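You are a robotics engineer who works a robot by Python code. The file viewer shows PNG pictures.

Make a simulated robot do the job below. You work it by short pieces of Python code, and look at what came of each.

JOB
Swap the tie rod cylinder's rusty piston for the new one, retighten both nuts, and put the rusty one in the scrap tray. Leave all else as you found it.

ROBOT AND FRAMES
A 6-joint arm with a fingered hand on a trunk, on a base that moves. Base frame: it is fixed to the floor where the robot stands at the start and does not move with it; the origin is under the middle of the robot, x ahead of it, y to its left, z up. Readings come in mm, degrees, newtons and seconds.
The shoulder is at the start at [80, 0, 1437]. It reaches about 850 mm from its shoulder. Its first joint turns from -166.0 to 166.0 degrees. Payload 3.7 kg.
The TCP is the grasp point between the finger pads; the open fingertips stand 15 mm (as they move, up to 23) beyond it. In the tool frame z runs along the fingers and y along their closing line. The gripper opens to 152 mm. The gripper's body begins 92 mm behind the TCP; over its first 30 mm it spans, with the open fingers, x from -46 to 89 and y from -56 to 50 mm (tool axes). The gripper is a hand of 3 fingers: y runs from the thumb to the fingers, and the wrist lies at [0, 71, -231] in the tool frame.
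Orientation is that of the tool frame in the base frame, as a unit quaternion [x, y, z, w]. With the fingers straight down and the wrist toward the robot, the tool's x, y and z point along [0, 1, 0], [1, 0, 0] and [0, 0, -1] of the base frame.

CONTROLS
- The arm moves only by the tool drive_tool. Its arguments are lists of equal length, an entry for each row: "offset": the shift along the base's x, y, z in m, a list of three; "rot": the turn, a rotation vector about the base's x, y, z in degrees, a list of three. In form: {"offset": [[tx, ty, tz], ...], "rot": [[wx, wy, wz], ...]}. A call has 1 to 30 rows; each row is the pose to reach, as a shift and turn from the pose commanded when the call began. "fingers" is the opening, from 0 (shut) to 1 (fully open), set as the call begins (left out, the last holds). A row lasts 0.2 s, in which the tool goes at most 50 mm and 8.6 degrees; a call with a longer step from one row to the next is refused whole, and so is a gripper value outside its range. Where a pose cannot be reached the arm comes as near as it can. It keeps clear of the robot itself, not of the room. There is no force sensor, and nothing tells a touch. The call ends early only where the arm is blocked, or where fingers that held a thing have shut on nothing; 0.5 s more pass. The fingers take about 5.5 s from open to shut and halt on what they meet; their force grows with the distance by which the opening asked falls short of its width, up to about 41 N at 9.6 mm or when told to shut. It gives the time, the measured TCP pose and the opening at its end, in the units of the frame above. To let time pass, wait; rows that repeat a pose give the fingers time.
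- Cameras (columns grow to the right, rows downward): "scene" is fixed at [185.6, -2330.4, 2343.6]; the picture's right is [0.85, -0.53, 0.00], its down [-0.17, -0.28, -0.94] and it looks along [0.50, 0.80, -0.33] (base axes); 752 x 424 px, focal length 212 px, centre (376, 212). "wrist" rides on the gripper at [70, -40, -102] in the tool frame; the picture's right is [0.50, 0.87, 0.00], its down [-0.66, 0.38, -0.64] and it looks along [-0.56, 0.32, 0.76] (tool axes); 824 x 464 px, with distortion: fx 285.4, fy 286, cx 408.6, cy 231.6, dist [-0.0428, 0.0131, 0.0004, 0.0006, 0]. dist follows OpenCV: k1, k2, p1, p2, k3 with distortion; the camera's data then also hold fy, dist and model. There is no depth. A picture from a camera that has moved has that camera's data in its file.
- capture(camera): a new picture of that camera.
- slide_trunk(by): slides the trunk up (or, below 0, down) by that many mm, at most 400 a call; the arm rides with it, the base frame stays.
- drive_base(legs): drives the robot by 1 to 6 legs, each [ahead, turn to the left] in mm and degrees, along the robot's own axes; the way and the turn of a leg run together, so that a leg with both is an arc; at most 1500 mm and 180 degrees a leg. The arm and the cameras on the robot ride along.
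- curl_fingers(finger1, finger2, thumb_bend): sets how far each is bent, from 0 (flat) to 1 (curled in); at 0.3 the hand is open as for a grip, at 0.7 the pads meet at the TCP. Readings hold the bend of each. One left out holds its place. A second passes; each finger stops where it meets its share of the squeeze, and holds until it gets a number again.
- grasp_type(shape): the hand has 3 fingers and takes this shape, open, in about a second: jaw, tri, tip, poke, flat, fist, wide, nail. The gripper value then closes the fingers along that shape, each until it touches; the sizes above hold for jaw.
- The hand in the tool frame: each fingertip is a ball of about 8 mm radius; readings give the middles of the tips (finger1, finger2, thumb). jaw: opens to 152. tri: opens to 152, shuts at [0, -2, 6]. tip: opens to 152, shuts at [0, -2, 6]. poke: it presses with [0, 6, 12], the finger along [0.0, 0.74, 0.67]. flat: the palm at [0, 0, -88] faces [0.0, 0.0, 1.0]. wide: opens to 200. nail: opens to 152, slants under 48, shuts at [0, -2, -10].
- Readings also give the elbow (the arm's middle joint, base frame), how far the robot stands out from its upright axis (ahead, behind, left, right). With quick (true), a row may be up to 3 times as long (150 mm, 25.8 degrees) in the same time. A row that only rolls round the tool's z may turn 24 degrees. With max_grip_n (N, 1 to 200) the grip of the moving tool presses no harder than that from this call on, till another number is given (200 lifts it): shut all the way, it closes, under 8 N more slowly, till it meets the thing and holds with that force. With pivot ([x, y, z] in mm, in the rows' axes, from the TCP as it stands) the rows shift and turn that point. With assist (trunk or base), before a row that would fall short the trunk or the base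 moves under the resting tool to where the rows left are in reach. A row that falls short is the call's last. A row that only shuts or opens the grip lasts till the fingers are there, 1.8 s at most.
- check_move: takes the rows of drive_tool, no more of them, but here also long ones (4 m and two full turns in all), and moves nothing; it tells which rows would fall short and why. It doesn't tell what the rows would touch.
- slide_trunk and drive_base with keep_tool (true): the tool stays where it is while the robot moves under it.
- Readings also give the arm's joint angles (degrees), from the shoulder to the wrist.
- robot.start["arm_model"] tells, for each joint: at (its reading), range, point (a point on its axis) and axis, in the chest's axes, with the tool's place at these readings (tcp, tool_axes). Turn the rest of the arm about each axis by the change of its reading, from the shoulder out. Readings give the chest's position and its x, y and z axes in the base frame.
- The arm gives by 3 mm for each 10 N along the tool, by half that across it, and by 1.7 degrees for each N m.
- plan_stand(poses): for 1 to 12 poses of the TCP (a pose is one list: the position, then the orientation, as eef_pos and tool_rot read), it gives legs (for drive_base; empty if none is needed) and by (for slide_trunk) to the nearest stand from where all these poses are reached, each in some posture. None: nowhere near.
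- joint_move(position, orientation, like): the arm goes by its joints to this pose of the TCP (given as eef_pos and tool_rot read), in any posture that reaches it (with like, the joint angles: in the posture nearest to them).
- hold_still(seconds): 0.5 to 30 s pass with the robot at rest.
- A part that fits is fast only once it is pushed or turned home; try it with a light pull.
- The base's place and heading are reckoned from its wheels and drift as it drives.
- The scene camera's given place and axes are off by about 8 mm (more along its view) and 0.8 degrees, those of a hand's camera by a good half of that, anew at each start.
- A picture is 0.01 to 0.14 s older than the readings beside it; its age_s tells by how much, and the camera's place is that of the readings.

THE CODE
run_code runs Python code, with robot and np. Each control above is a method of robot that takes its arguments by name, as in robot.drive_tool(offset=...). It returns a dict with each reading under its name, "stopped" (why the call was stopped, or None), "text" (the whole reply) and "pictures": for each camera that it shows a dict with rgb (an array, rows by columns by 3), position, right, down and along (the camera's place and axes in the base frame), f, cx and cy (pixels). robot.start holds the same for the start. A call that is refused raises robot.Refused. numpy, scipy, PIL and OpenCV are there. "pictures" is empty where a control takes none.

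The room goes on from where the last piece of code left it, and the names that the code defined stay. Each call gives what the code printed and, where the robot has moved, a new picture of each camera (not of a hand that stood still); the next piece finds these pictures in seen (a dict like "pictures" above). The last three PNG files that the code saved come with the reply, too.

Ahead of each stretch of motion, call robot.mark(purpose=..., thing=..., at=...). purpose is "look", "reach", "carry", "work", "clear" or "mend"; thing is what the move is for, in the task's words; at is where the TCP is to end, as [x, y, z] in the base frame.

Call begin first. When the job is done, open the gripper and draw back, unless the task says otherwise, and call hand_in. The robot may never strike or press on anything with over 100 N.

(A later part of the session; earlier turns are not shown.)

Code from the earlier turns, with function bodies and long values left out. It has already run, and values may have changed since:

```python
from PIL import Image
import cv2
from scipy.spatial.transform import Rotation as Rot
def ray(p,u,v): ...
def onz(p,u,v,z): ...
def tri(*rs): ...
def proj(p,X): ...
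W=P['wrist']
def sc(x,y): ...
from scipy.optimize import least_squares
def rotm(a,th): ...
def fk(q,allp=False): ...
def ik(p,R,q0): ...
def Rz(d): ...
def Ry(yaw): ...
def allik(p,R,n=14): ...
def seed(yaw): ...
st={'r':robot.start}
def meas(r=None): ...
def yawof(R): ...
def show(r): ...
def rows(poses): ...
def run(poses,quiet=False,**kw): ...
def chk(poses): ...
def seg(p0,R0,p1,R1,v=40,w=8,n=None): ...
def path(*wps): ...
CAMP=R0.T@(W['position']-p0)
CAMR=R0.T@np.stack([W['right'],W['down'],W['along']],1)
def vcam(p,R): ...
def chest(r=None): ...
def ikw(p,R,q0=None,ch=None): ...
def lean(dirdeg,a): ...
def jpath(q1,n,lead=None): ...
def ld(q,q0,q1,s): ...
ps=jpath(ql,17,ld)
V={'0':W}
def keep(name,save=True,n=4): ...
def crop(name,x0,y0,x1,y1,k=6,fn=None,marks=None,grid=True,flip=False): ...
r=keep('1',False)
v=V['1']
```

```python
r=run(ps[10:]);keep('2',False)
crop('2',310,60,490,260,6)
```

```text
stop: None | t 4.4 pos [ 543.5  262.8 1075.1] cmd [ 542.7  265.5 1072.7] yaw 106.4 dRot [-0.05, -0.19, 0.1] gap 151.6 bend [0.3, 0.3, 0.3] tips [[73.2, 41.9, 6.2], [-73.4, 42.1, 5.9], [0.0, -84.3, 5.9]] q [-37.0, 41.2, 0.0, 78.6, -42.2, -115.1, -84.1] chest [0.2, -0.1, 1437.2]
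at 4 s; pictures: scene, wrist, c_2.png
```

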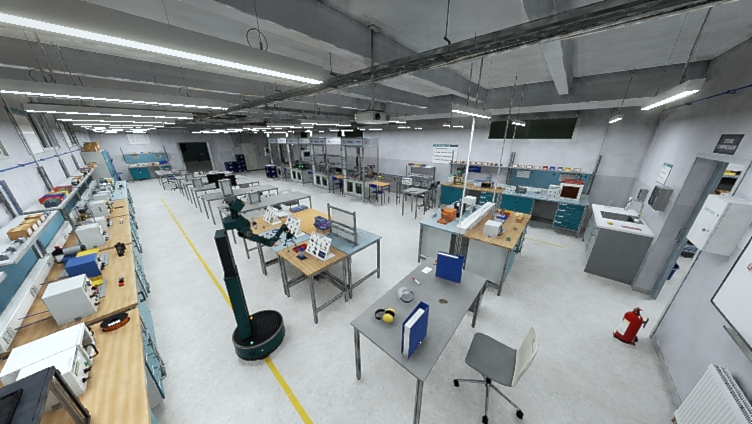

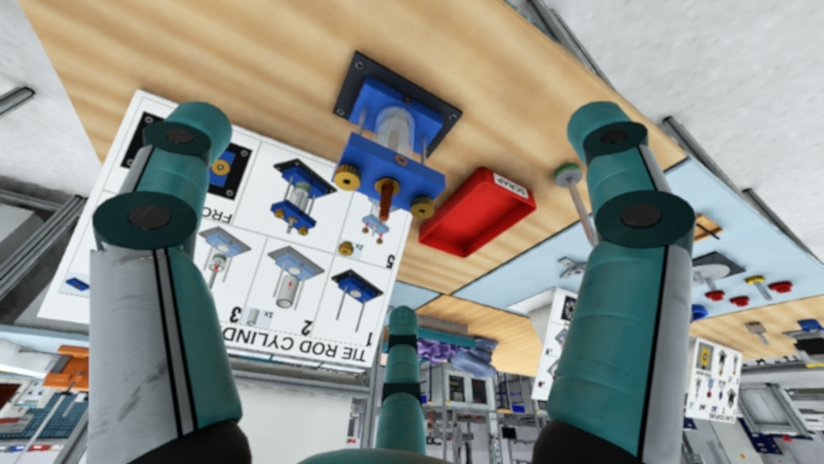

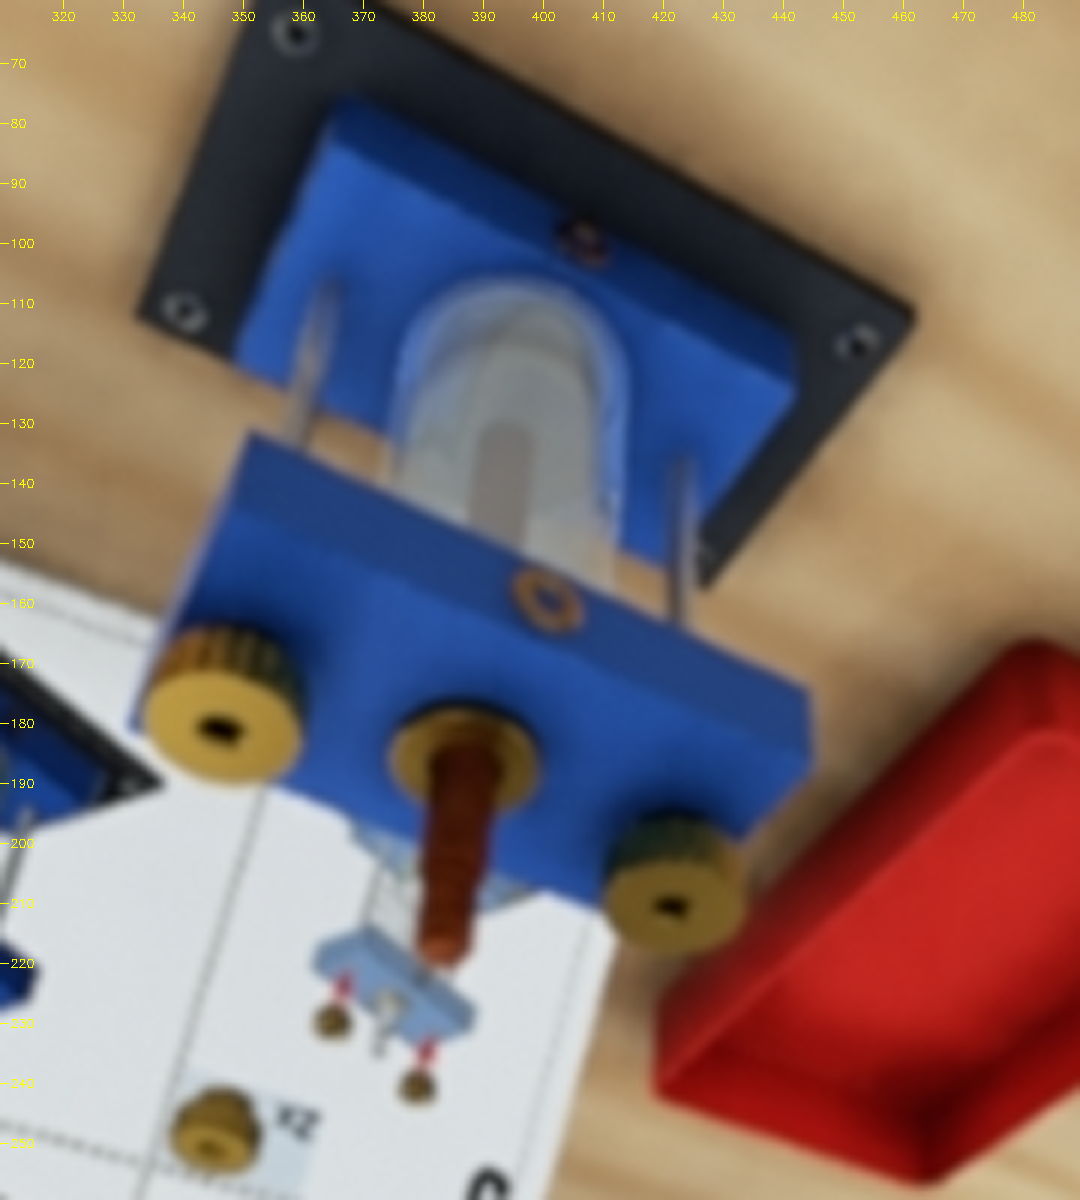

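```python
OBS={}
def add(view,x0,y0,k,**f):
    for n,(X,Y) in f.items(): OBS.setdefault(n,{})[view]=(x0+X/k-.5,y0+Y/k-.5)
add('1',180,40,6,nL=(897,1081),nR=(405,1357),rod=(700,1365),cfbL=(795,757),cftL=(838,858),cfbR=(136,1135),cftR=(160,1243),port=(472,996),sFL=(615,192),sBL=(811,475),bftL=(603,340),pBL=(870,472))
add('2',310,60,6,nL=(672,906),nR=(221,730),rod=(443,948),cfbL=(808,692),cftL=(815,768),cfbR=(250,430),cftR=(232,502),port=(547,599),sFL=(857,343),bftL=(796,392),sFR=(295,33),sBR=(184,313),pBL=(706,592))
X={}
for n,o in OBS.items():
    if len(o)>1:
        X[n],e=tri(*[ray(V[k],*uv) for k,uv in o.items()]);print(n,X[n],e)
print(np.linalg.norm(X['nL']-X['nR']),np.linalg.norm(X['cftL']-X['cftR']))
crop('2',400,140,620,280,6)
crop('1',360,0,600,190,6)
crop('0',680,100,824,300,6)
```

```text
nL [629.8 361.9 956.2] [1.1, 1.1]
nR [654.4 281.  956.4] [1.4, 1.4]
rod [642.3 321.7 982. ] [2.3, 2.3]
cfbL [600.4 365.7 918.6] [1.4, 1.4]
cftL [599.4 365.5 938.4] [1.7, 1.7]
cfbR [630.8 261.8 919.7] [1.1, 1.1]
cftR [630.3 261.9 938.3] [1.2, 1.2]
port [614.1 313.  928.7] [1.3, 1.3]
sFL [590.3 375.1 806.4] [1.2, 1.2]
bftL [599.7 364.5 827.2] [1.2, 1.2]
pBL [664.  407.6 801.8] [1.6, 1.6]
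84.51094183477923 108.02208653855446
at 4 s; pictures: c_2.png, c_1.png, c_0.png
```

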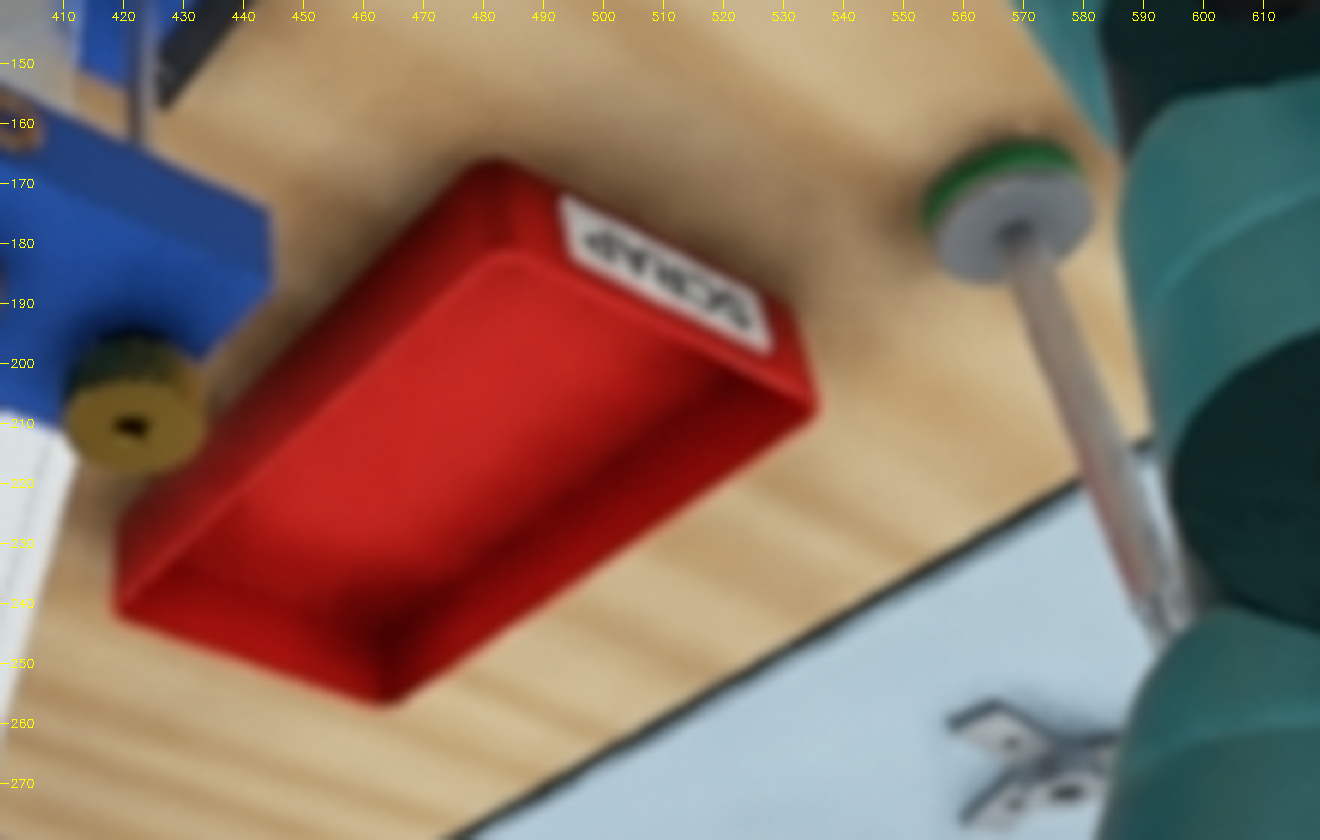

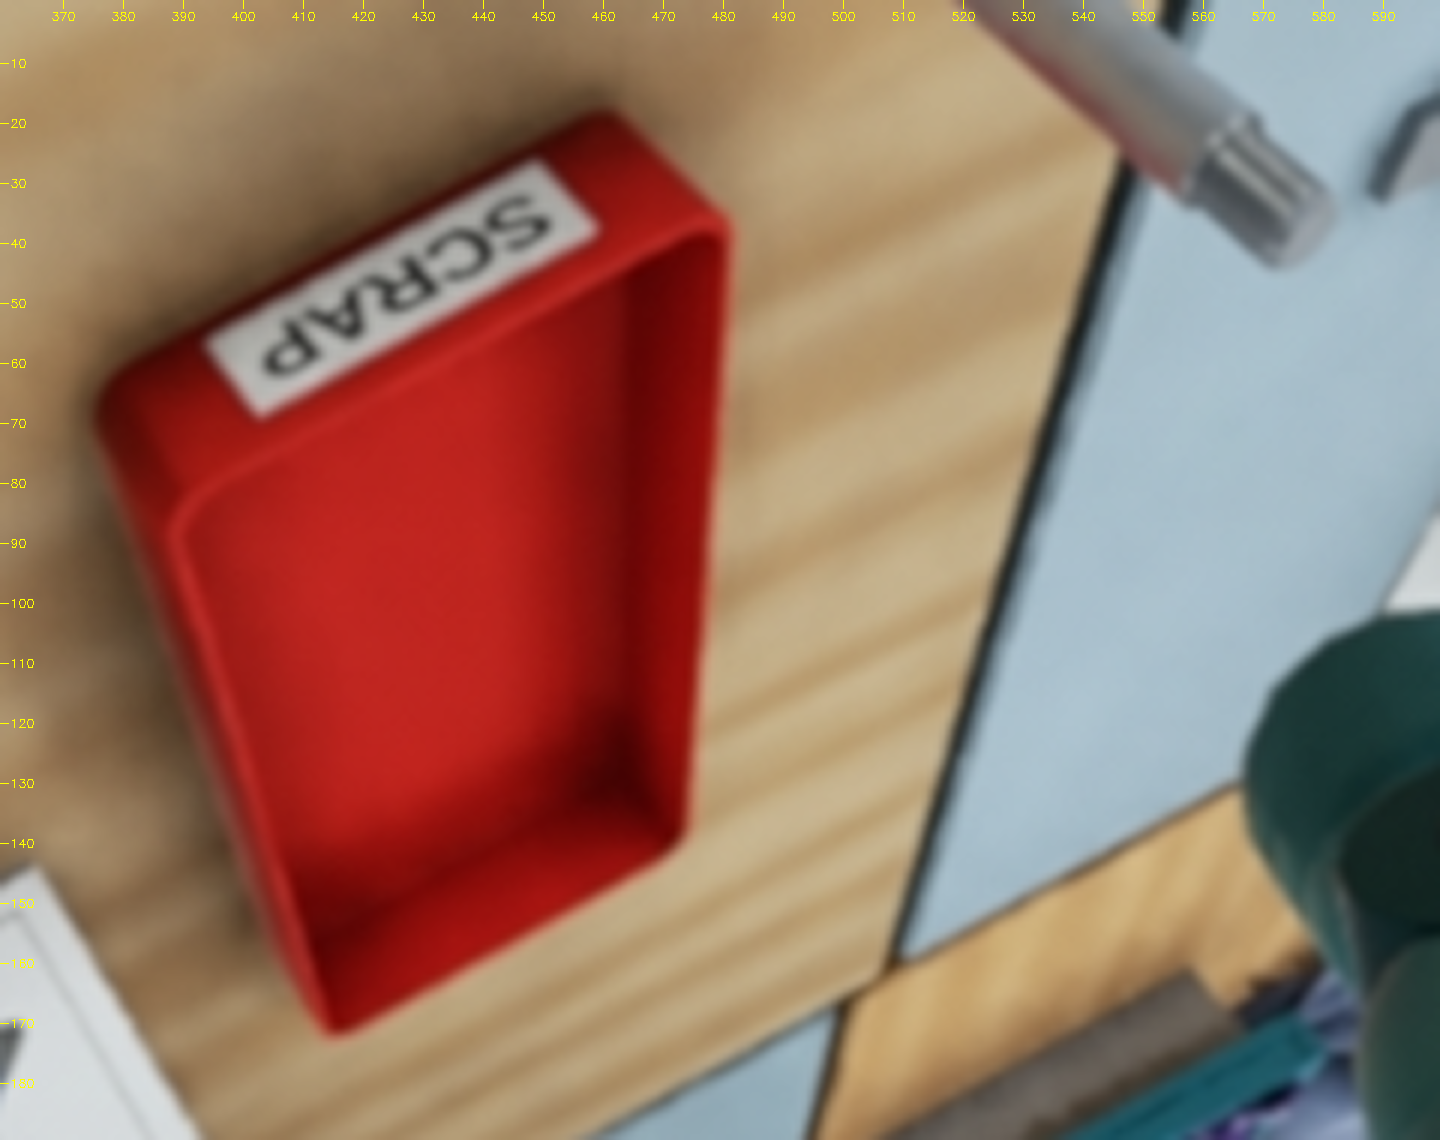

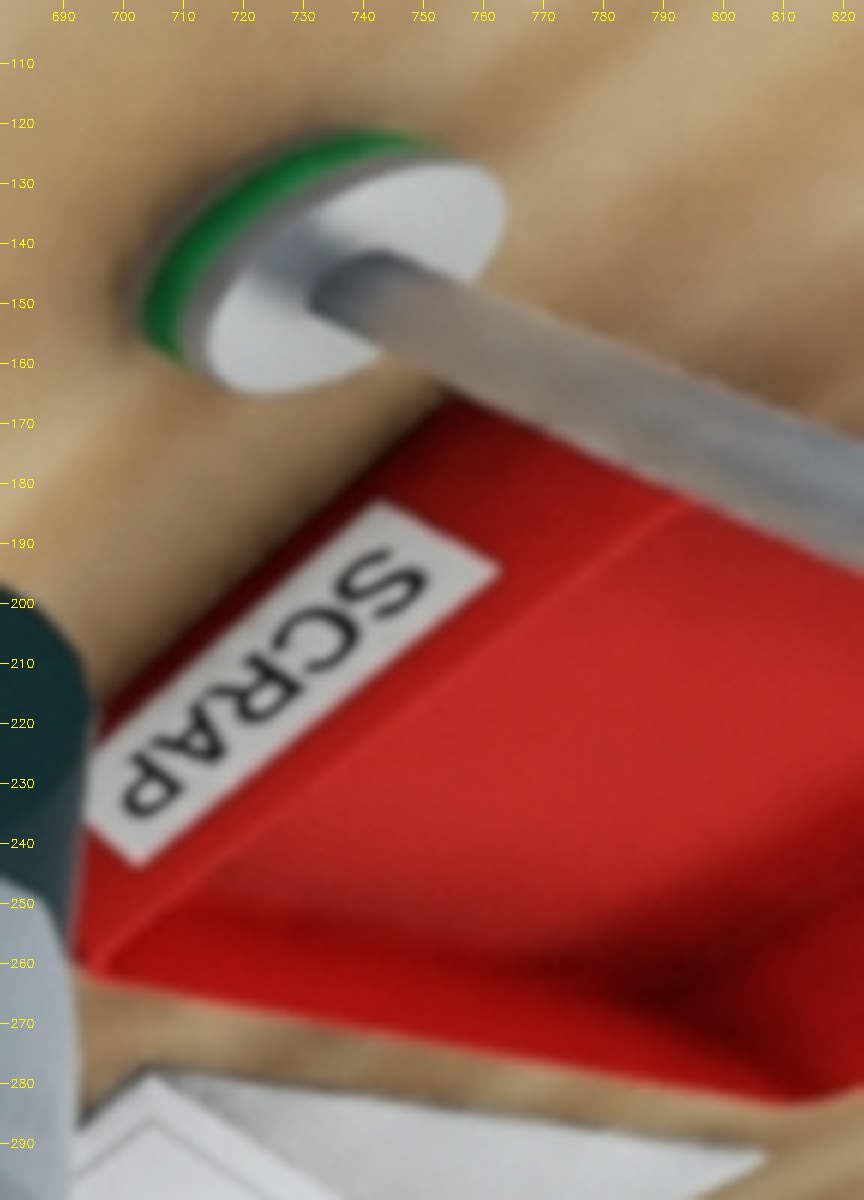

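```python
add('2',400,140,6,l1=(560,194),l2=(568,252),l3=(772,353),l4=(757,291),tFR=(512,252),tFL=(815,410),tBL=(385,705),tBR=(115,610),np0=(1014,228))
add('1',360,0,6,l1=(204,343),l2=(260,420),l3=(601,230),l4=(540,158),tFR=(175,515),tFL=(725,222),tBL=(687,842),tBR=(328,1038),card=(38,866),npt=(1303,230))
add('0',680,100,6,l2=(138,868),l3=(502,570),l4=(381,499),np0=(357,279),card=(152,1073))
def corr(v,h):
    # h: camera-frame shift (mm) and turn (deg)
    M=np.stack([v['right'],v['down'],v['along']],1);d=dict(v)
    M2=M@Rot.from_rotvec(np.radians(h[3:6])).as_matrix()
    d.update(position=v['position']+M@h[:3],right=M2[:,0],down=M2[:,1],along=M2[:,2]);return d
names=[n for n,o in OBS.items() if len(o)>1]
X0=np.array([tri(*[ray(V[k],*uv) for k,uv in OBS[n].items()])[0] for n in names])
def res(x):
    h=x[:6];XX=x[6:].reshape(-1,3);vs={k:corr(V[k],h) for k in '012'}
    out=[h[:3]/3,h[3:]/.35]
    for n,Q in zip(names,XX):
        for k,uv in OBS[n].items(): out.append((proj(vs[k],Q)[0]-uv)/(1.2 if n[0]=='t' or n in('rod','pBL') else .4))
    return np.concatenate(out)
s=least_squares(res,np.r_[np.zeros(6),X0.ravel()])
print(s.x[:6].round(2).tolist(),np.sqrt(np.diag(np.linalg.inv(s.jac.T@s.jac)))[:6].round(2).tolist(),s.cost)
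for n,Q in zip(names,s.x[6:].reshape(-1,3)): X[n]=Q;print(n,Q)
H=s.x[:6]
print(tri(ray(corr(V['1'],H),*OBS['npt']['1']),(X['np0'],np.array([0,0,1.]))))
print(CAMP,CAMR.round(3).tolist())
p,R=V['2']['pose']
tips=[p+R@np.array(t) for t in V['2']['tips']]
print(proj(V['2'],tips),proj(corr(V['2'],H),tips))
crop('2',80,90,720,464,2,marks=tips)
```

```text
[3.35, -2.88, 0.07, -0.47, 0.03, 0.07] [1.74, 2.21, 1.29, 0.17, 0.14, 0.17] 10.44309126416766
nL [627.6 364.7 956.7]
nR [652.2 283.9 956.6]
rod [640.1 324.5 982. ]
cfbL [598.5 368.6 919. ]
cftL [597.3 368.3 938.6]
cfbR [628.8 264.9 919.8]
cftR [628.2 265.  938.3]
port [612.3 316.1 928.8]
sFL [588.8 378.3 807.9]
bftL [598.  367.7 828.6]
pBL [661.5 410.1 804.6]
l1 [600.9 498.9 807.7]
l2 [601.7 499.2 829.7]
l3 [579.7 567.2 830.1]
l4 [579.5 567.6 807.2]
tFR [605.7 476.3 843.3]
tFL [579.5 591.3 835.6]
tBL [769.5 653.2 832.2]
tBR [792.3 533.  839.9]
np0 [516.6 583.2 814.7]
card [731.1 462.5 801.5]
(array([516.5, 583.3, 946.7]), [0.2, 0.2])
[  68.7  -40.2 -102.3] [[0.501, -0.661, -0.558], [0.865, 0.384, 0.322], [0.001, -0.644, 0.765]]
[[597.3 125.6]
 [408.4 317. ]
 [220.  127.2]] [[589.2 130.1]
 [403.4 318.9]
 [210.5 132.4]]
at 4 s; pictures: c_2.png
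```

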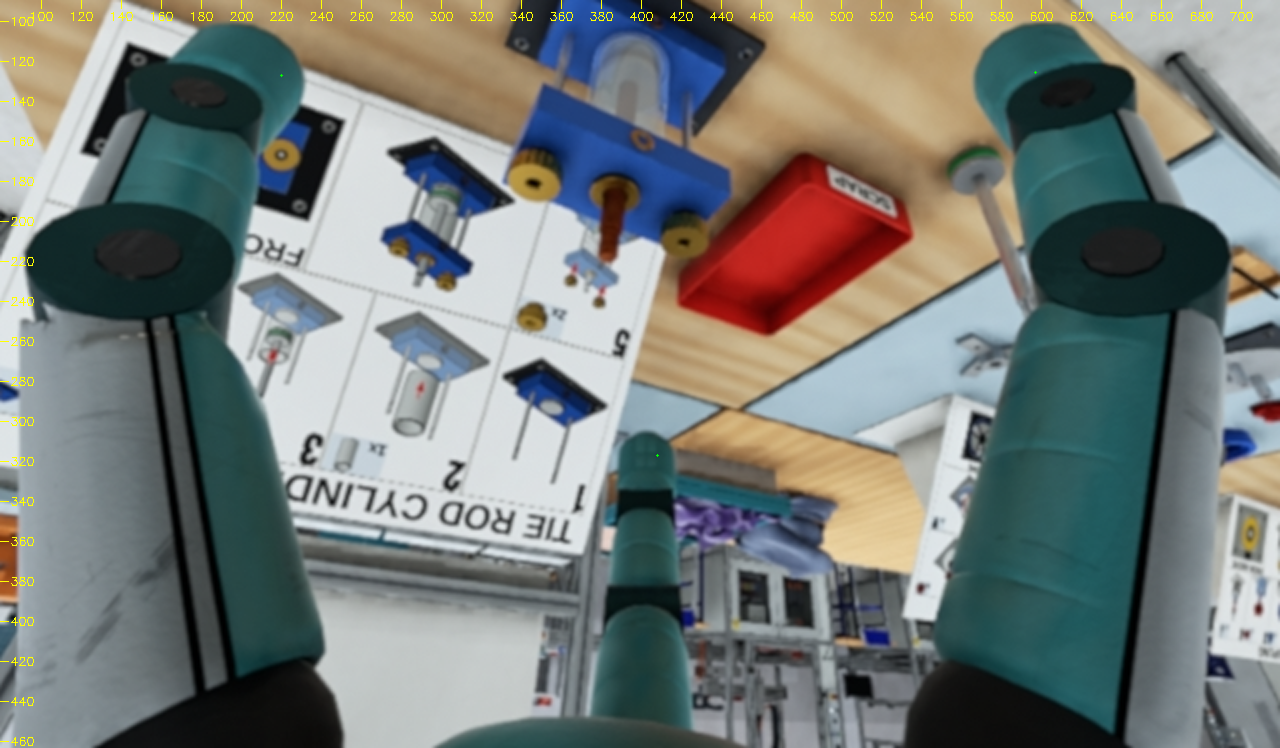

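```python
def tcam(h): return corr(vcam(np.zeros(3),np.eye(3)),h)
tc=tcam(H)
for uv,w in (((180,135),10),((149,216),12)):
    o,d=ray(tc,*uv);print('thumb',o+d*(w-o[0])/d[0])
n1=np.array([.5,-.866,0]);r1=np.array([.866,.5,0])
for uv,w in (((613,135),10),((641.5,215),12)):
    o,d=ray(tc,*uv);Q=o+d*(w-o@n1)/(d@n1);print('f1',Q@r1,Q[2])
for dz in (-522,-505,-480):
  print('dz',dz)
  for r in range(430,540,10):
    ok=[];q4=[]
    for yaw in range(30,181,3):
        q,e=ik(np.array([80+r,0,dz]),Ry(yaw),seed(yaw))
        if e<.3: ok.append(yaw);q4.append(q[3])
    print('  ',r,min(ok),max(ok),len(ok)==(max(ok)-min(ok))//3+1,round(min(q4)))
crop('2',130,90,250,180,8,'a.png');crop('2',550,90,670,180,8,'b.png');crop('0',370,295,440,400,8,'c.png')
```

```text
thumb [ 10.  -81.7 -18.2]
thumb [ 12.  -69.1 -52.1]
f1 80.6834956869782 -17.00904009210582
f1 69.08167609097586 -51.65083154942542
dz -522
   430 66 171 True 65
   440 60 171 True 59
   450 54 171 True 52
   460 39 171 True 38
   470 30 171 True 15
   480 45 171 True 16
   490 57 174 True 19
   500 66 174 True 13
   510 75 174 True 13
   520 84 174 True 18
   530 93 174 True 21
dz -505
   430 72 171 True 71
   440 69 171 True 67
   450 66 171 True 61
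   460 60 171 True 54
   470 51 171 True 44
   480 33 171 True 19
   490 48 171 True 21
   500 57 171 True 13
   510 69 171 True 22
   520 78 171 True 23
   530 87 174 True 25
dz -480
   430 81 171 True 79
   440 78 171 True 75
   450 75 171 True 70
   460 72 171 True 65
   470 69 171 True 60
   480 63 171 True 52
   490 30 171 True 20
   500 45 171 True 20
   510 57 171 True 22
   520 66 171 True 19
   530 75 171 True 19
at 4 s; pictures: a.png, b.png, c.png
```

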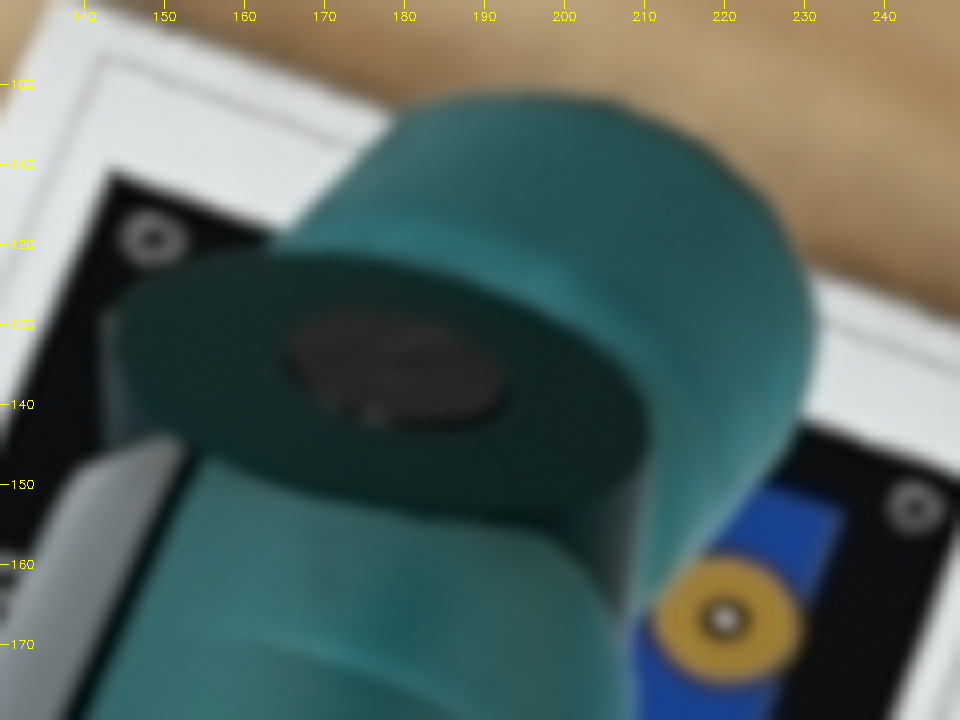

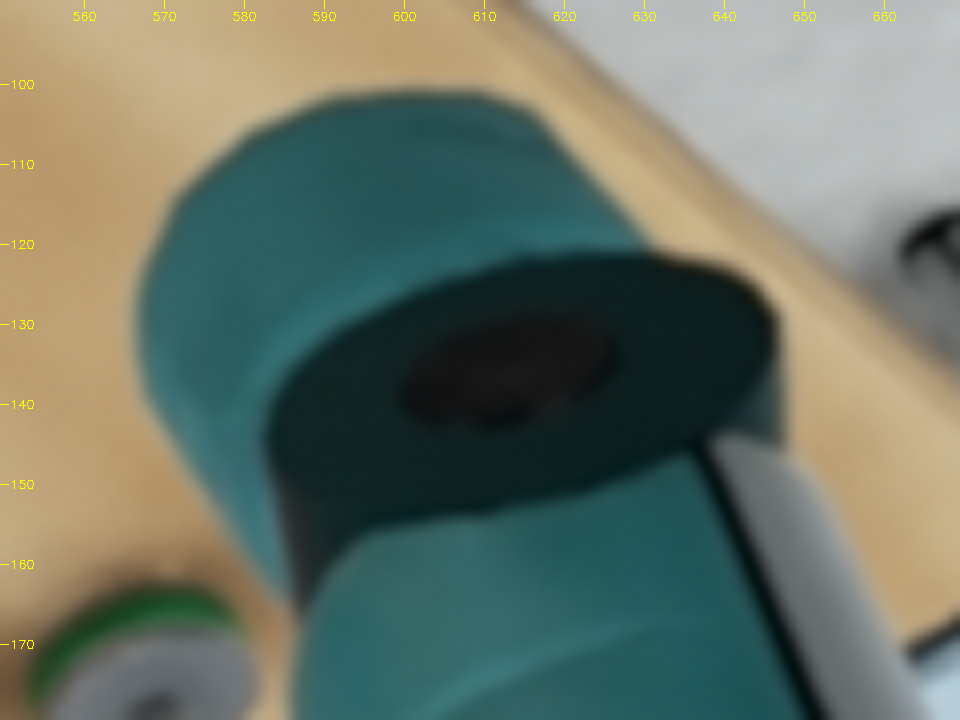

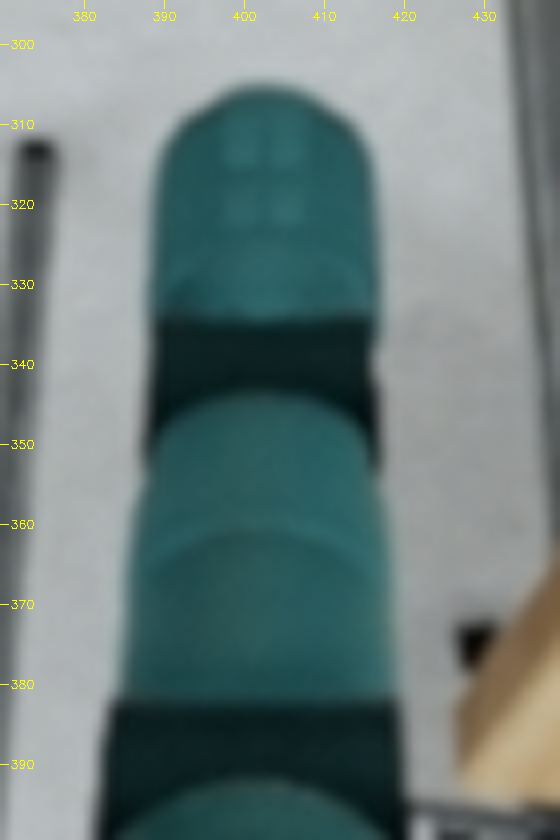

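```python
def px(x0,y0,k,L): return [(x0+a/k-.5,y0+b/k-.5) for a,b in L]
TIPS=np.array(robot.start['fingertips'])
SIL=[(TIPS[2],px(130,90,8,[(560,92),(640,108),(715,148),(775,205),(808,270),(819,330)])),
     (TIPS[0],px(550,90,8,[(400,91),(320,98),(245,136),(180,198),(145,262),(135,325)])),
     (TIPS[1],px(370,295,8,[(154,200),(165,145),(212,103),(265,83),(320,103),(365,145),(377,200)]))]
CAPS=[(px(130,90,8,[(396,371)])[0],px(550,90,8,[(511,372)])[0]),((149,215.3),(641.3,215.2))]
def fres(h,y):
    tc=tcam(h);out=[]
    for Q,L in SIL:
        for uv in L:
            o,d=ray(tc,*uv);out.append((np.linalg.norm(np.cross(Q-o,d))-y[0])/.6)
    for i,(a,b) in enumerate(CAPS):
        rr,z,w=y[1+3*i:4+3*i]
        out+=list((proj(tc,[w,-rr,z])[0]-a)/.8)+list((proj(tc,r1*rr+n1*w+[0,0,z])[0]-b)/.8)+[(w-10-i)/2]
    return np.array(out)
y0=np.array([9,81,-18,10,69,-52,12.])
def bundle(views,pr=True):
    names=[n for n,o in OBS.items() if len([k for k in o if k in views])>1]
    X0=np.array([tri(*[ray(V[k],*uv) for k,uv in OBS[n].items() if k in views])[0] for n in names]);nv=len(views)
    def res(x):
        h=x[:6];dv=x[13:13+6*nv].reshape(-1,6);XX=x[13+6*nv:].reshape(-1,3);vs={k:corr(V[k],h+dv[i]) for i,k in enumerate(views)}
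        out=[h[:3]/3,h[3:]/.35,fres(h,x[6:13]),dv[:,:3].ravel()/.3,dv[:,3:].ravel()/.06]
        for n,Q in zip(names,XX):
            for k,uv in OBS[n].items():
                if k in vs: out.append((proj(vs[k],Q)[0]-uv)/(1.5 if n[0]=='t' or n in('rod','pBL') else .4))
        return np.concatenate(out)
    s=least_squares(res,np.r_[H,y0,np.zeros(6*nv),X0.ravel()])
    print(s.x[:6].round(2).tolist(),np.sqrt(np.diag(np.linalg.inv(s.jac.T@s.jac)))[:6].round(2).tolist(),s.cost,s.x[6:13])
    for n,Q in zip(names,s.x[13+6*nv:].reshape(-1,3)):
        X[n]=Q
        if pr: print(n,Q)
    return s.x[:6],s
H,s=bundle(['0','1','2']);print(fres(H,s.x[6:13]))
pm=np.array([600,335,1035.]);Rm=lean(32,8)@Ry(134)
for f in (0,.25,.5,.75,1):
    h=43.2*f;Rr=175.8/np.radians(43.2);cpos=np.array([Rr*np.sin(np.radians(h)),Rr*(1-np.cos(np.radians(h))),1437])
    print(cpos,ikw(pm,Rm,ch=(cpos,Rz(h))))
cpos[2]=1475
for n,y in (('nL',134),('nL',200),('nR',74),('nR',140)): print(n,y,ikw(X[n],Ry(y),ch=(cpos,Rz(43.2))))
```

```text
[3.55, -2.66, 1.62, -0.4, 0.16, 0.14] [0.29, 0.57, 0.49, 0.13, 0.11, 0.08] 15.612650791621785 [  9.   78.6 -21.1  12.   69.6 -48.9   8.9]
nL [627.5 365.7 956.7]
nR [652.2 285.3 956.3]
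rod [640.1 325.6 981.8]
cfbL [598.4 369.5 919.3]
cftL [597.3 369.2 938.8]
cfbR [628.9 266.4 919.7]
cftR [628.3 266.4 938.1]
port [612.2 317.3 928.9]
sFL [588.5 379.2 808.9]
bftL [597.8 368.7 829.4]
pBL [660.9 411.1 805.3]
l1 [600.3 499.3 808.9]
l2 [601.2 499.5 830.8]
l3 [579.2 567.1 831.2]
l4 [578.9 567.5 808.5]
tFR [605.2 476.7 844.1]
tFL [579.1 591.1 836.7]
tBL [768.5 653.6 832.5]
tBR [791.4 533.8 840.1]
np0 [516.4 583.  815.9]
card [729.2 463.1 803.2]
[ 0.4  0.2 -0.  -0.2 -0.5 -0.5 -0.2  0.1  0.   0.1  0.2  0.2  0.4  0.5
 -0.6 -0.  -0.6  0.2  0.3  1.1  0.3  1.1 -0.2  1.  -0.9  0.1 -1.  -0.1
 -1.1]
[   0.    0. 1437.] (array([-39.8,  61.6,   0. ,  26.2, -41.8, -79.7, -86.6]), np.float64(7.271152033317057e-12))
[  43.7    4.1 1437. ] (array([-30.3,  46.3,   0. ,  58.9, -41.3, -93.5, -97.1]), np.float64(2.8429871436344064e-13))
[  85.8   16.4 1437. ] (array([ -20.1,   37. ,    0. ,   77.2,  -42.2, -100.7, -102.8]), np.float64(3.913345043500098e-13))
[ 124.9   36.3 1437. ] (array([  -8.8,   29.3,    0. ,   91.6,  -43.1, -105.3, -107.7]), np.float64(1.239469239673651e-13))
[ 159.6   63.2 1437. ] (array([   3.8,   22.6,    0. ,  103.5,  -43.5, -108. , -112.5]), np.float64(4.120238647624603e-12))
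nL 134 (array([  3.5,  30.7,   0. ,  64.3, -39.9, -91. , -96.5]), np.float64(2.138117367576676e-11))
nL 200 (array([  10.1,   19.4,    0. ,   83.1,   -9.4,  -63.6, -165.7]), np.float64(3.552187669545236e-13))
nR 74 (array([  15.8,   41.7,    0. ,   43.5,  -30.3, -112.1,  -51.3]), np.float64(1.1291732989097171e-13))
nR 140 (array([  13.9,   24.2,    0. ,   75.3,  -37.2,  -84.4, -112.1]), np.float64(3.0670400897514924e-13))
at 4 s; pictures: none, as the robot has not moved
```

```python
robot.mark(purpose='reach',thing='left nut',at=[627.5,365.7,958])
r=run(path((pm,Rm,20,6)),fingers=0.28)
if not r['stopped']:
    r=robot.drive_base(legs=[[178,42]],keep_tool=True);st['r']=r;print(r['text'])
keep('3')
```

```text
stop: None | t 6.1 pos [ 600.5  333.9 1036.1] cmd [ 600.  335. 1035.] yaw 134.1 dRot [0.1, -0.0, 0.18] gap 65.6 bend [0.55, 0.55, 0.5] tips [[30.6, 17.9, 6.6], [-31.3, 17.7, 6.9], [-0.5, -47.7, 7.2]] q [-39.6, 61.2, 0.0, 27.3, -41.6, -80.0, -87.3] chest [-0.1, -0.3, 1437.2]
clock: 12.7
eef_pos: [599.0, 334.0, 1035.2]
tool_rot: [-0.377, 0.924, 0.014, 0.069]
finger_gap: 43.0
shape: jaw
bend: [0.59, 0.59, 0.58]
fingertips: [[25.1, 14.9, 6.1], [-24.7, 14.7, 6.5], [0.3, -30.4, 5.8]]
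joint angles: [2.3, 22.3, 0.0, 104.3, -43.4, -108.3, -112.8]
elbow: [344.8, 217.8, 1137.9]
trunk travel left (down, up): [-798.0, 42.0]
robot x, y, heading: [162.9, 58.9, 42.1]
stands out: [566.0, 268.0, 304.0, 304.0]
chest position: [161.5, 61.3, 1437.6]
chest axes: [[0.7422, 0.6702, 0.0001], [-0.6702, 0.7422, 0.0], [-0.0001, -0.0001, 1.0]]
at 13 s; pictures: scene, wrist, 3.png
```

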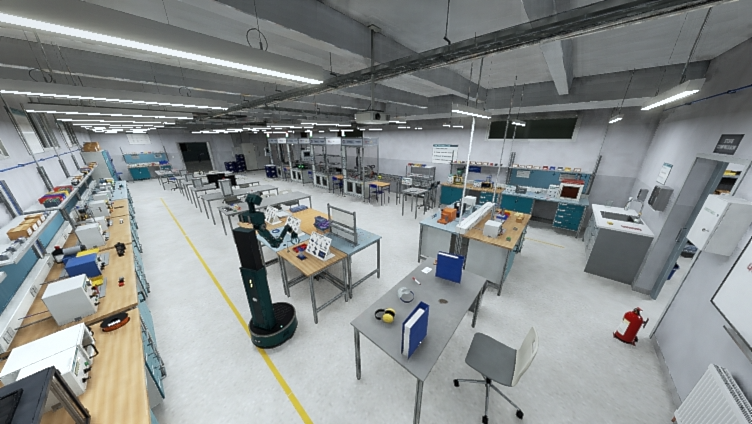

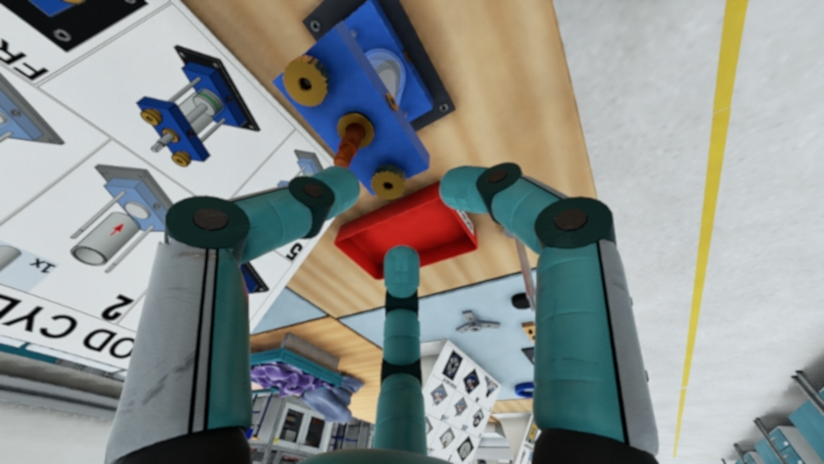

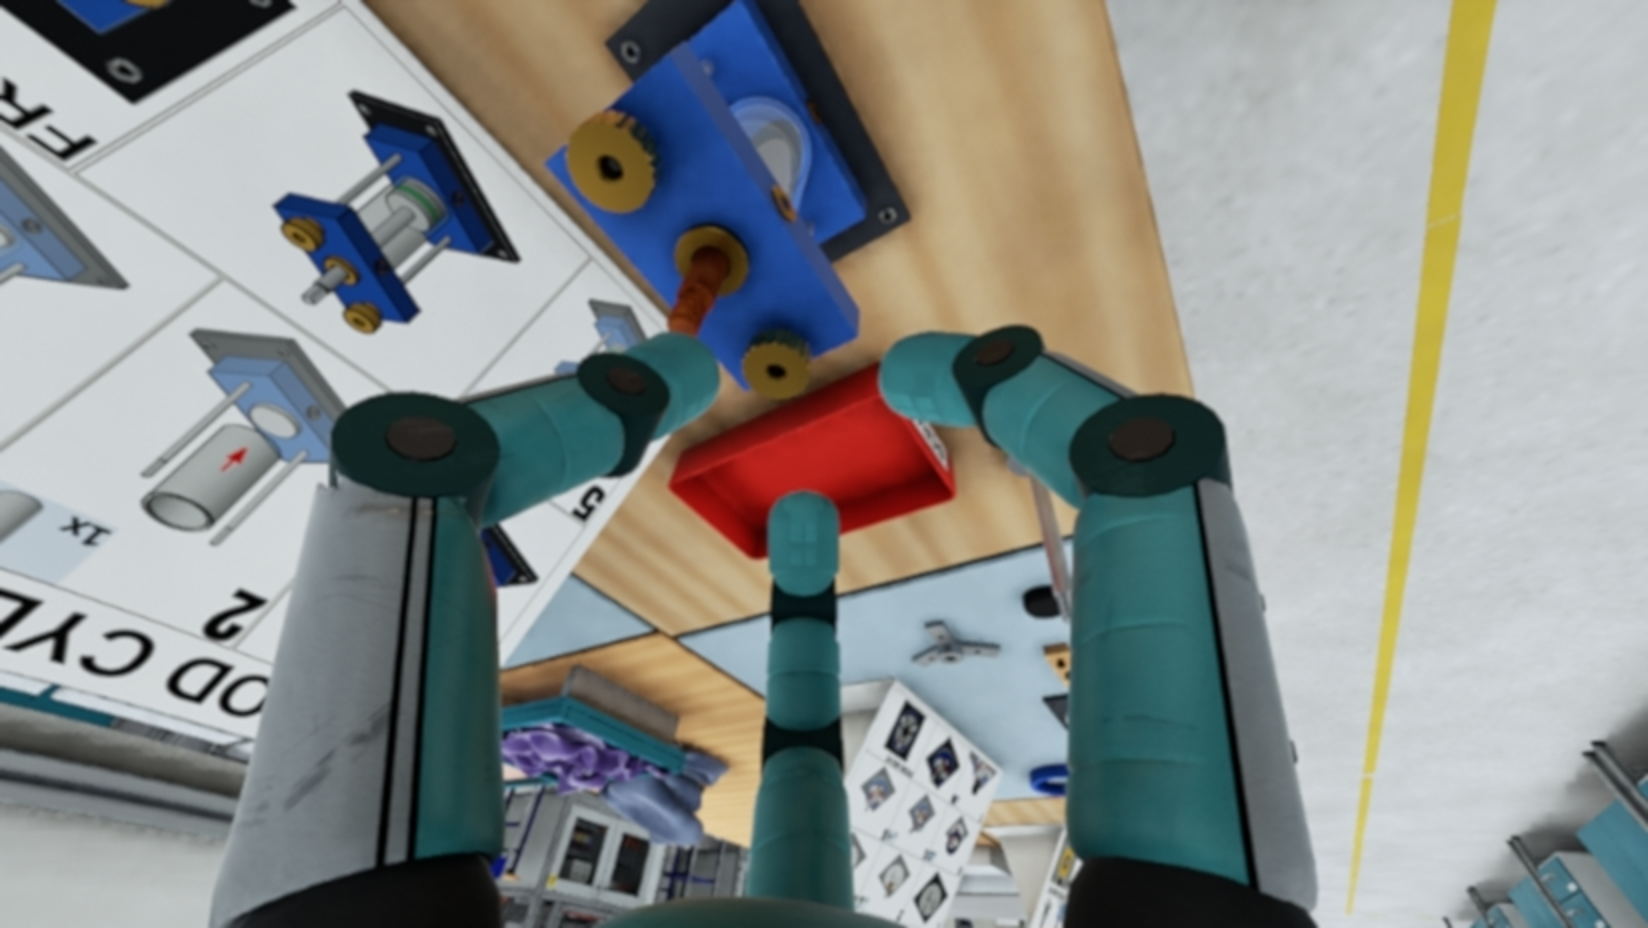

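```python
def CV(n): return corr(V[n],H)
def crop(name,x0,y0,x1,y1,k=6,fn=None,marks=None,grid=True,flip=False,gamma=1):
    im=cv2.resize(V[name]['rgb'][y0:y1,x0:x1],None,fx=k,fy=k,interpolation=cv2.INTER_CUBIC).copy()
    if gamma!=1: im=(255*(im/255.)**gamma).astype(np.uint8)
    if grid:
        step=10 if k>=5 else 20
        for x in range((x0//step+1)*step,x1,step):
            X_=int((x-x0+.5)*k);cv2.line(im,(X_,0),(X_,8),(255,255,0),1);cv2.putText(im,str(x),(X_-12,20),0,0.4,(255,255,0),1)
        for y in range((y0//step+1)*step,y1,step):
            Y=int((y-y0+.5)*k);cv2.line(im,(0,Y),(8,Y),(255,255,0),1);cv2.putText(im,str(y),(10,Y+4),0,0.4,(255,255,0),1)
    if marks is not None:
        for u,v in proj(CV(name),marks):
            if abs(u)<3000 and abs(v)<3000: cv2.circle(im,(int((u-x0+.5)*k),int((v-y0+.5)*k)),2,(0,255,0),-1)
    if flip: im=im[::-1,::-1]
    if fn!=False: Image.fromarray(im).save(fn or 'c_'+name+'.png')
    return im
def circ(c,r,n=24): 
    a=np.linspace(0,2*np.pi,n,endpoint=False);return np.array(c,float)+np.stack([r*np.cos(a),r*np.sin(a),0*a],1)
_=crop('3',260,0,470,210,6,marks=np.vstack([list(X.values()),circ(X['nL'],12),circ(X['nR'],12)]))
```

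```text
at 13 s; pictures: c_3.png
```

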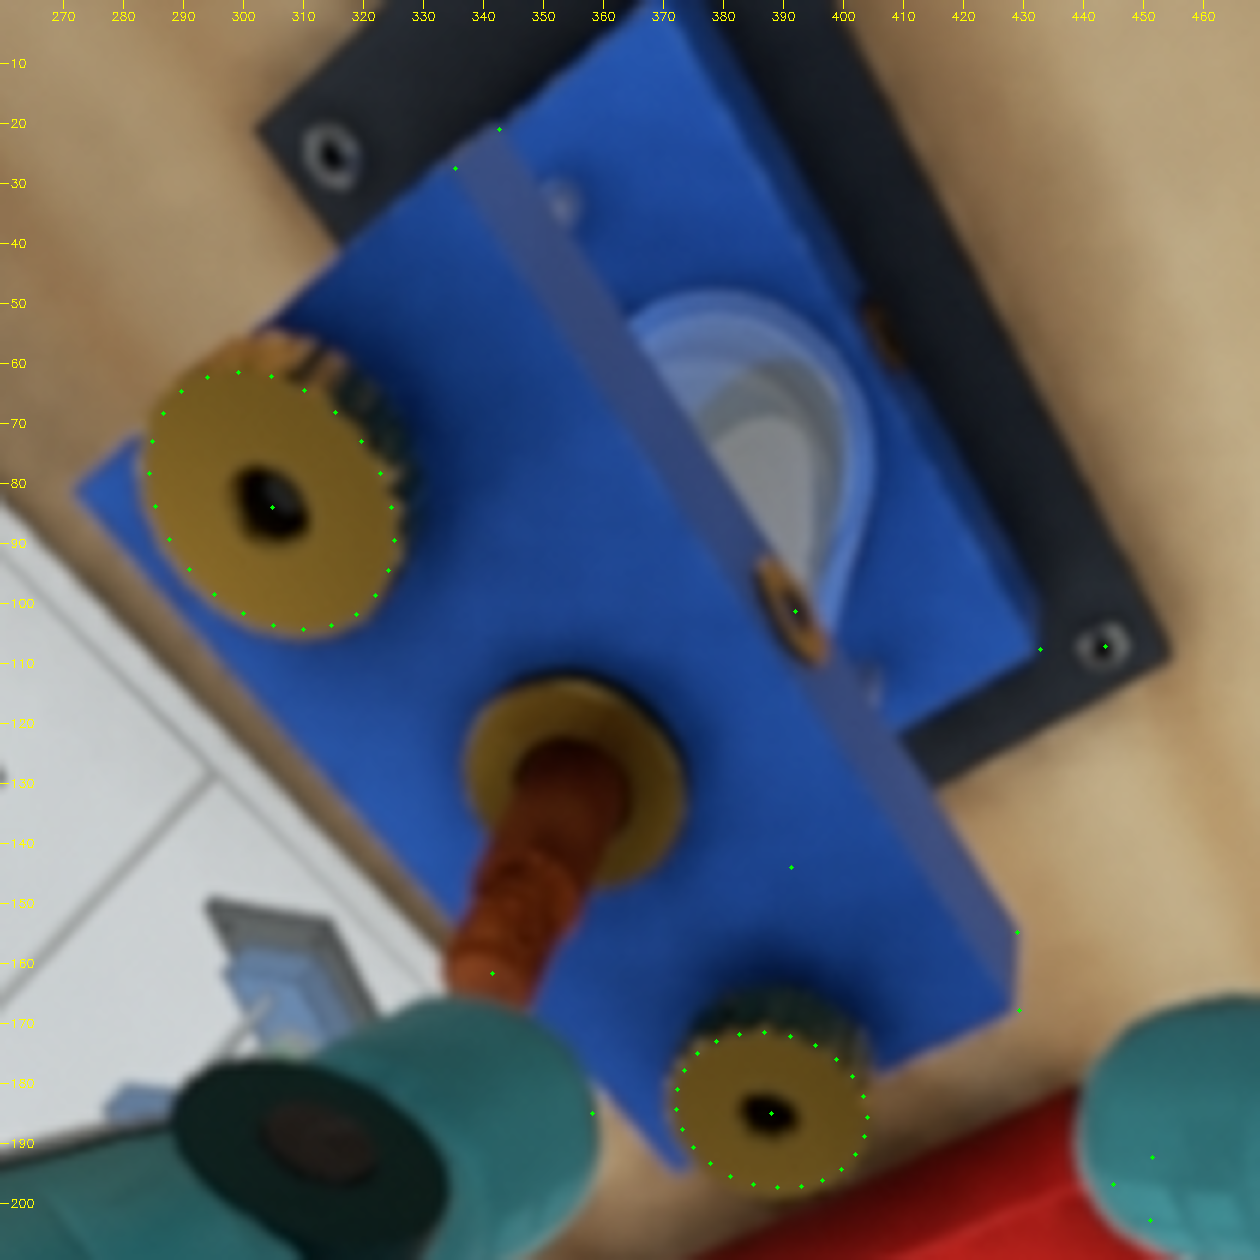

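```python
add('3',260,0,6,nL=(770,1114),nR=(271,505),cfbL=(1019,929),cftL=(1016,1012),cfbR=(497,124),port=(793,611),sFL=(1103,647),bftL=(1038,652),sBR=(332,156),cbtR=(72,490),cbtL=(680,1175))
add('2',310,60,6,cbtR=(129,725));add('1',180,40,6,cbtL=(992,1019))
H,s=bundle(['0','1','2','3']);print(s.x[13:37].reshape(-1,6).round(2).tolist())
def nutm(c,n=24): return np.vstack([circ(c,13,n),circ(c-[0,0,10],13,n),circ(c-[0,0,18],8,n)])
_=crop('1',195,160,355,285,8,marks=np.vstack([nutm(X['nL']),nutm(X['nR']),circ([*X['rod'][:2],941],12),circ([*X['rod'][:2],941],6),circ([*X['rod'][:2],982],4.5)]),gamma=.7)
```

```text
[3.49, -2.62, 1.66, -0.42, 0.19, 0.15] [0.26, 0.52, 0.48, 0.12, 0.1, 0.07] 20.27595843613451 [  8.9  78.5 -21.2  12.   69.5 -49.1   9. ]
nL [627.5 365.6 957. ]
nR [652.1 285.3 956.6]
rod [640.2 325.5 981.9]
cfbL [598.1 369.2 919.7]
cftL [597.6 369.3 938.9]
cfbR [628.8 266.2 919.9]
cftR [628.4 266.4 938.3]
port [612.3 317.3 929.1]
sFL [588.7 379.3 809.1]
bftL [598.  368.8 829.6]
pBL [661.1 411.  805.6]
sBR [692.  272.4 809.7]
l1 [600.5 499.2 809.1]
l2 [601.3 499.5 831. ]
l3 [579.4 567.1 831.4]
l4 [579.1 567.5 808.7]
tFR [605.4 476.7 844.4]
tFL [579.2 591.  836.9]
tBL [768.7 653.5 832.9]
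tBR [791.5 533.7 840.5]
np0 [516.5 583.  816.1]
card [729.4 463.1 803.5]
cbtR [684.4 282.8 935.3]
cbtL [650.  384.8 940.2]
[[0.05, 0.03, -0.06, -0.02, 0.04, 0.0], [-0.12, -0.06, -0.21, 0.03, -0.05, -0.01], [-0.15, 0.12, 0.03, -0.06, -0.04, 0.02], [0.05, 0.0, 0.18, 0.01, 0.02, -0.01]]
at 13 s; pictures: c_1.png
```

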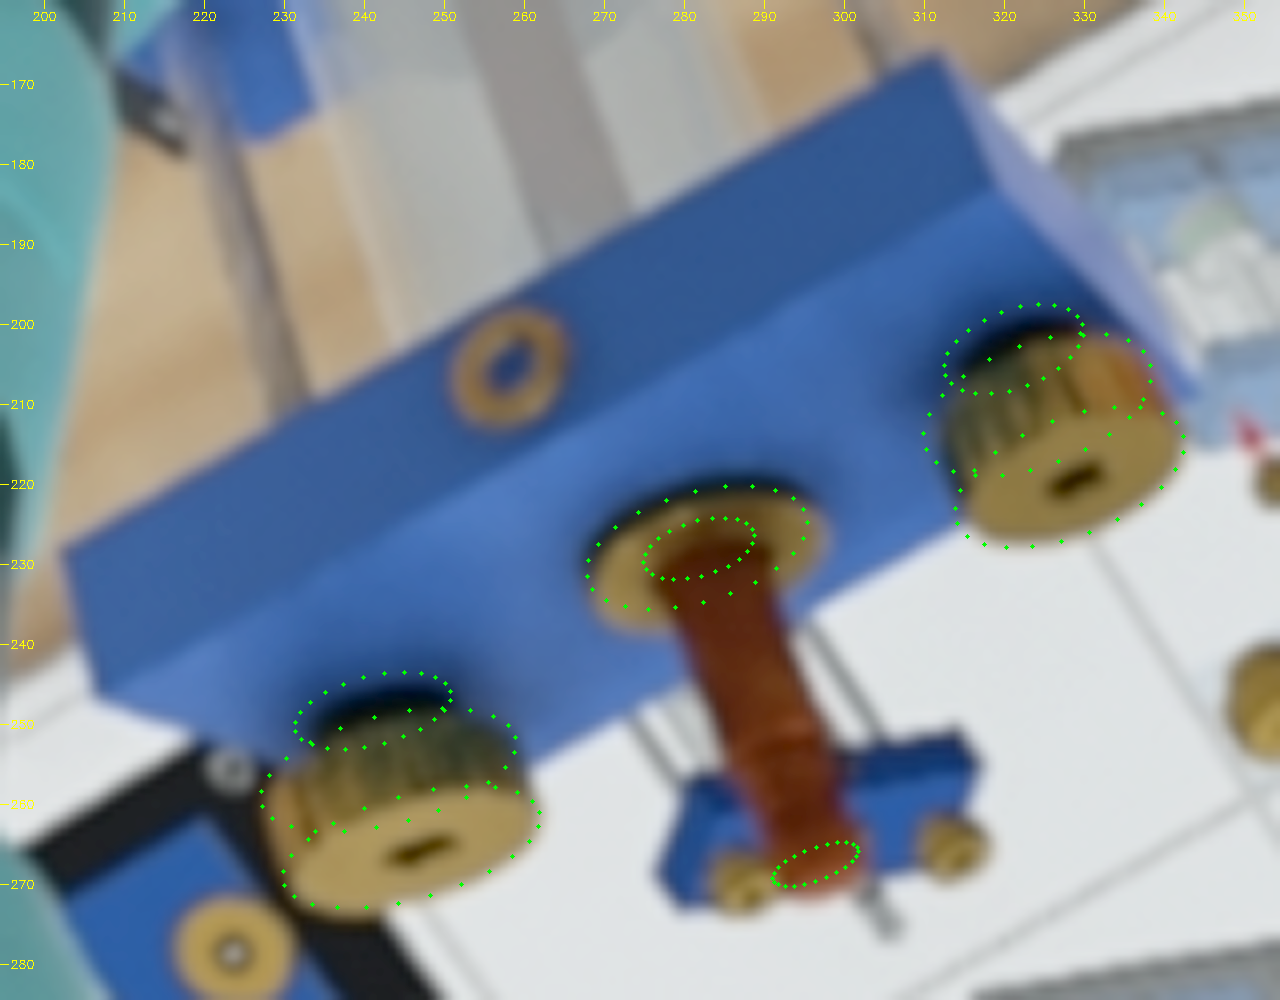

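```python
r=robot.slide_trunk(by=36,keep_tool=True);st['r']=r;show(r)
st['p'],st['R']=meas(r)
nL=X['nL'][:2].copy();nR=X['nR'][:2].copy()
r=run(path(([*nL,1008],Ry(135),15,4),([*nL,978],None,15)),fingers=0.24)
keep('4',False)
_=crop('4',300,110,500,280,6,marks=np.vstack([nutm(X['nL']),X['nL']]),gamma=.8)
```

```text
stop: None | t 13.9 pos [ 599.1  334.1 1034.7] cmd [ 600.  335. 1035.] yaw 134.3 dRot [0.19, 0.04, 0.4] gap 43.0 bend [0.59, 0.59, 0.58] tips [[25.1, 14.9, 6.1], [-24.7, 14.7, 6.5], [0.3, -30.4, 5.8]] q [2.3, 19.6, 0.0, 99.8, -42.0, -103.1, -107.8] chest [161.1, 62.1, 1473.2]
stop: None | t 15.5 pos [626.  364.  978.3] cmd [627.5 365.6 978. ] yaw 134.6 dRot [-0.17, -0.19, -0.44] gap 37.0 bend [0.6, 0.61, 0.6] tips [[22.6, 13.5, 5.9], [-21.7, 12.6, 6.5], [0.2, -26.6, 5.3]] q [1.9, 30.1, 0.0, 70.4, -40.2, -95.1, -100.2] chest [160.9, 61.9, 1473.1]
at 16 s; pictures: scene, wrist, c_4.png
```

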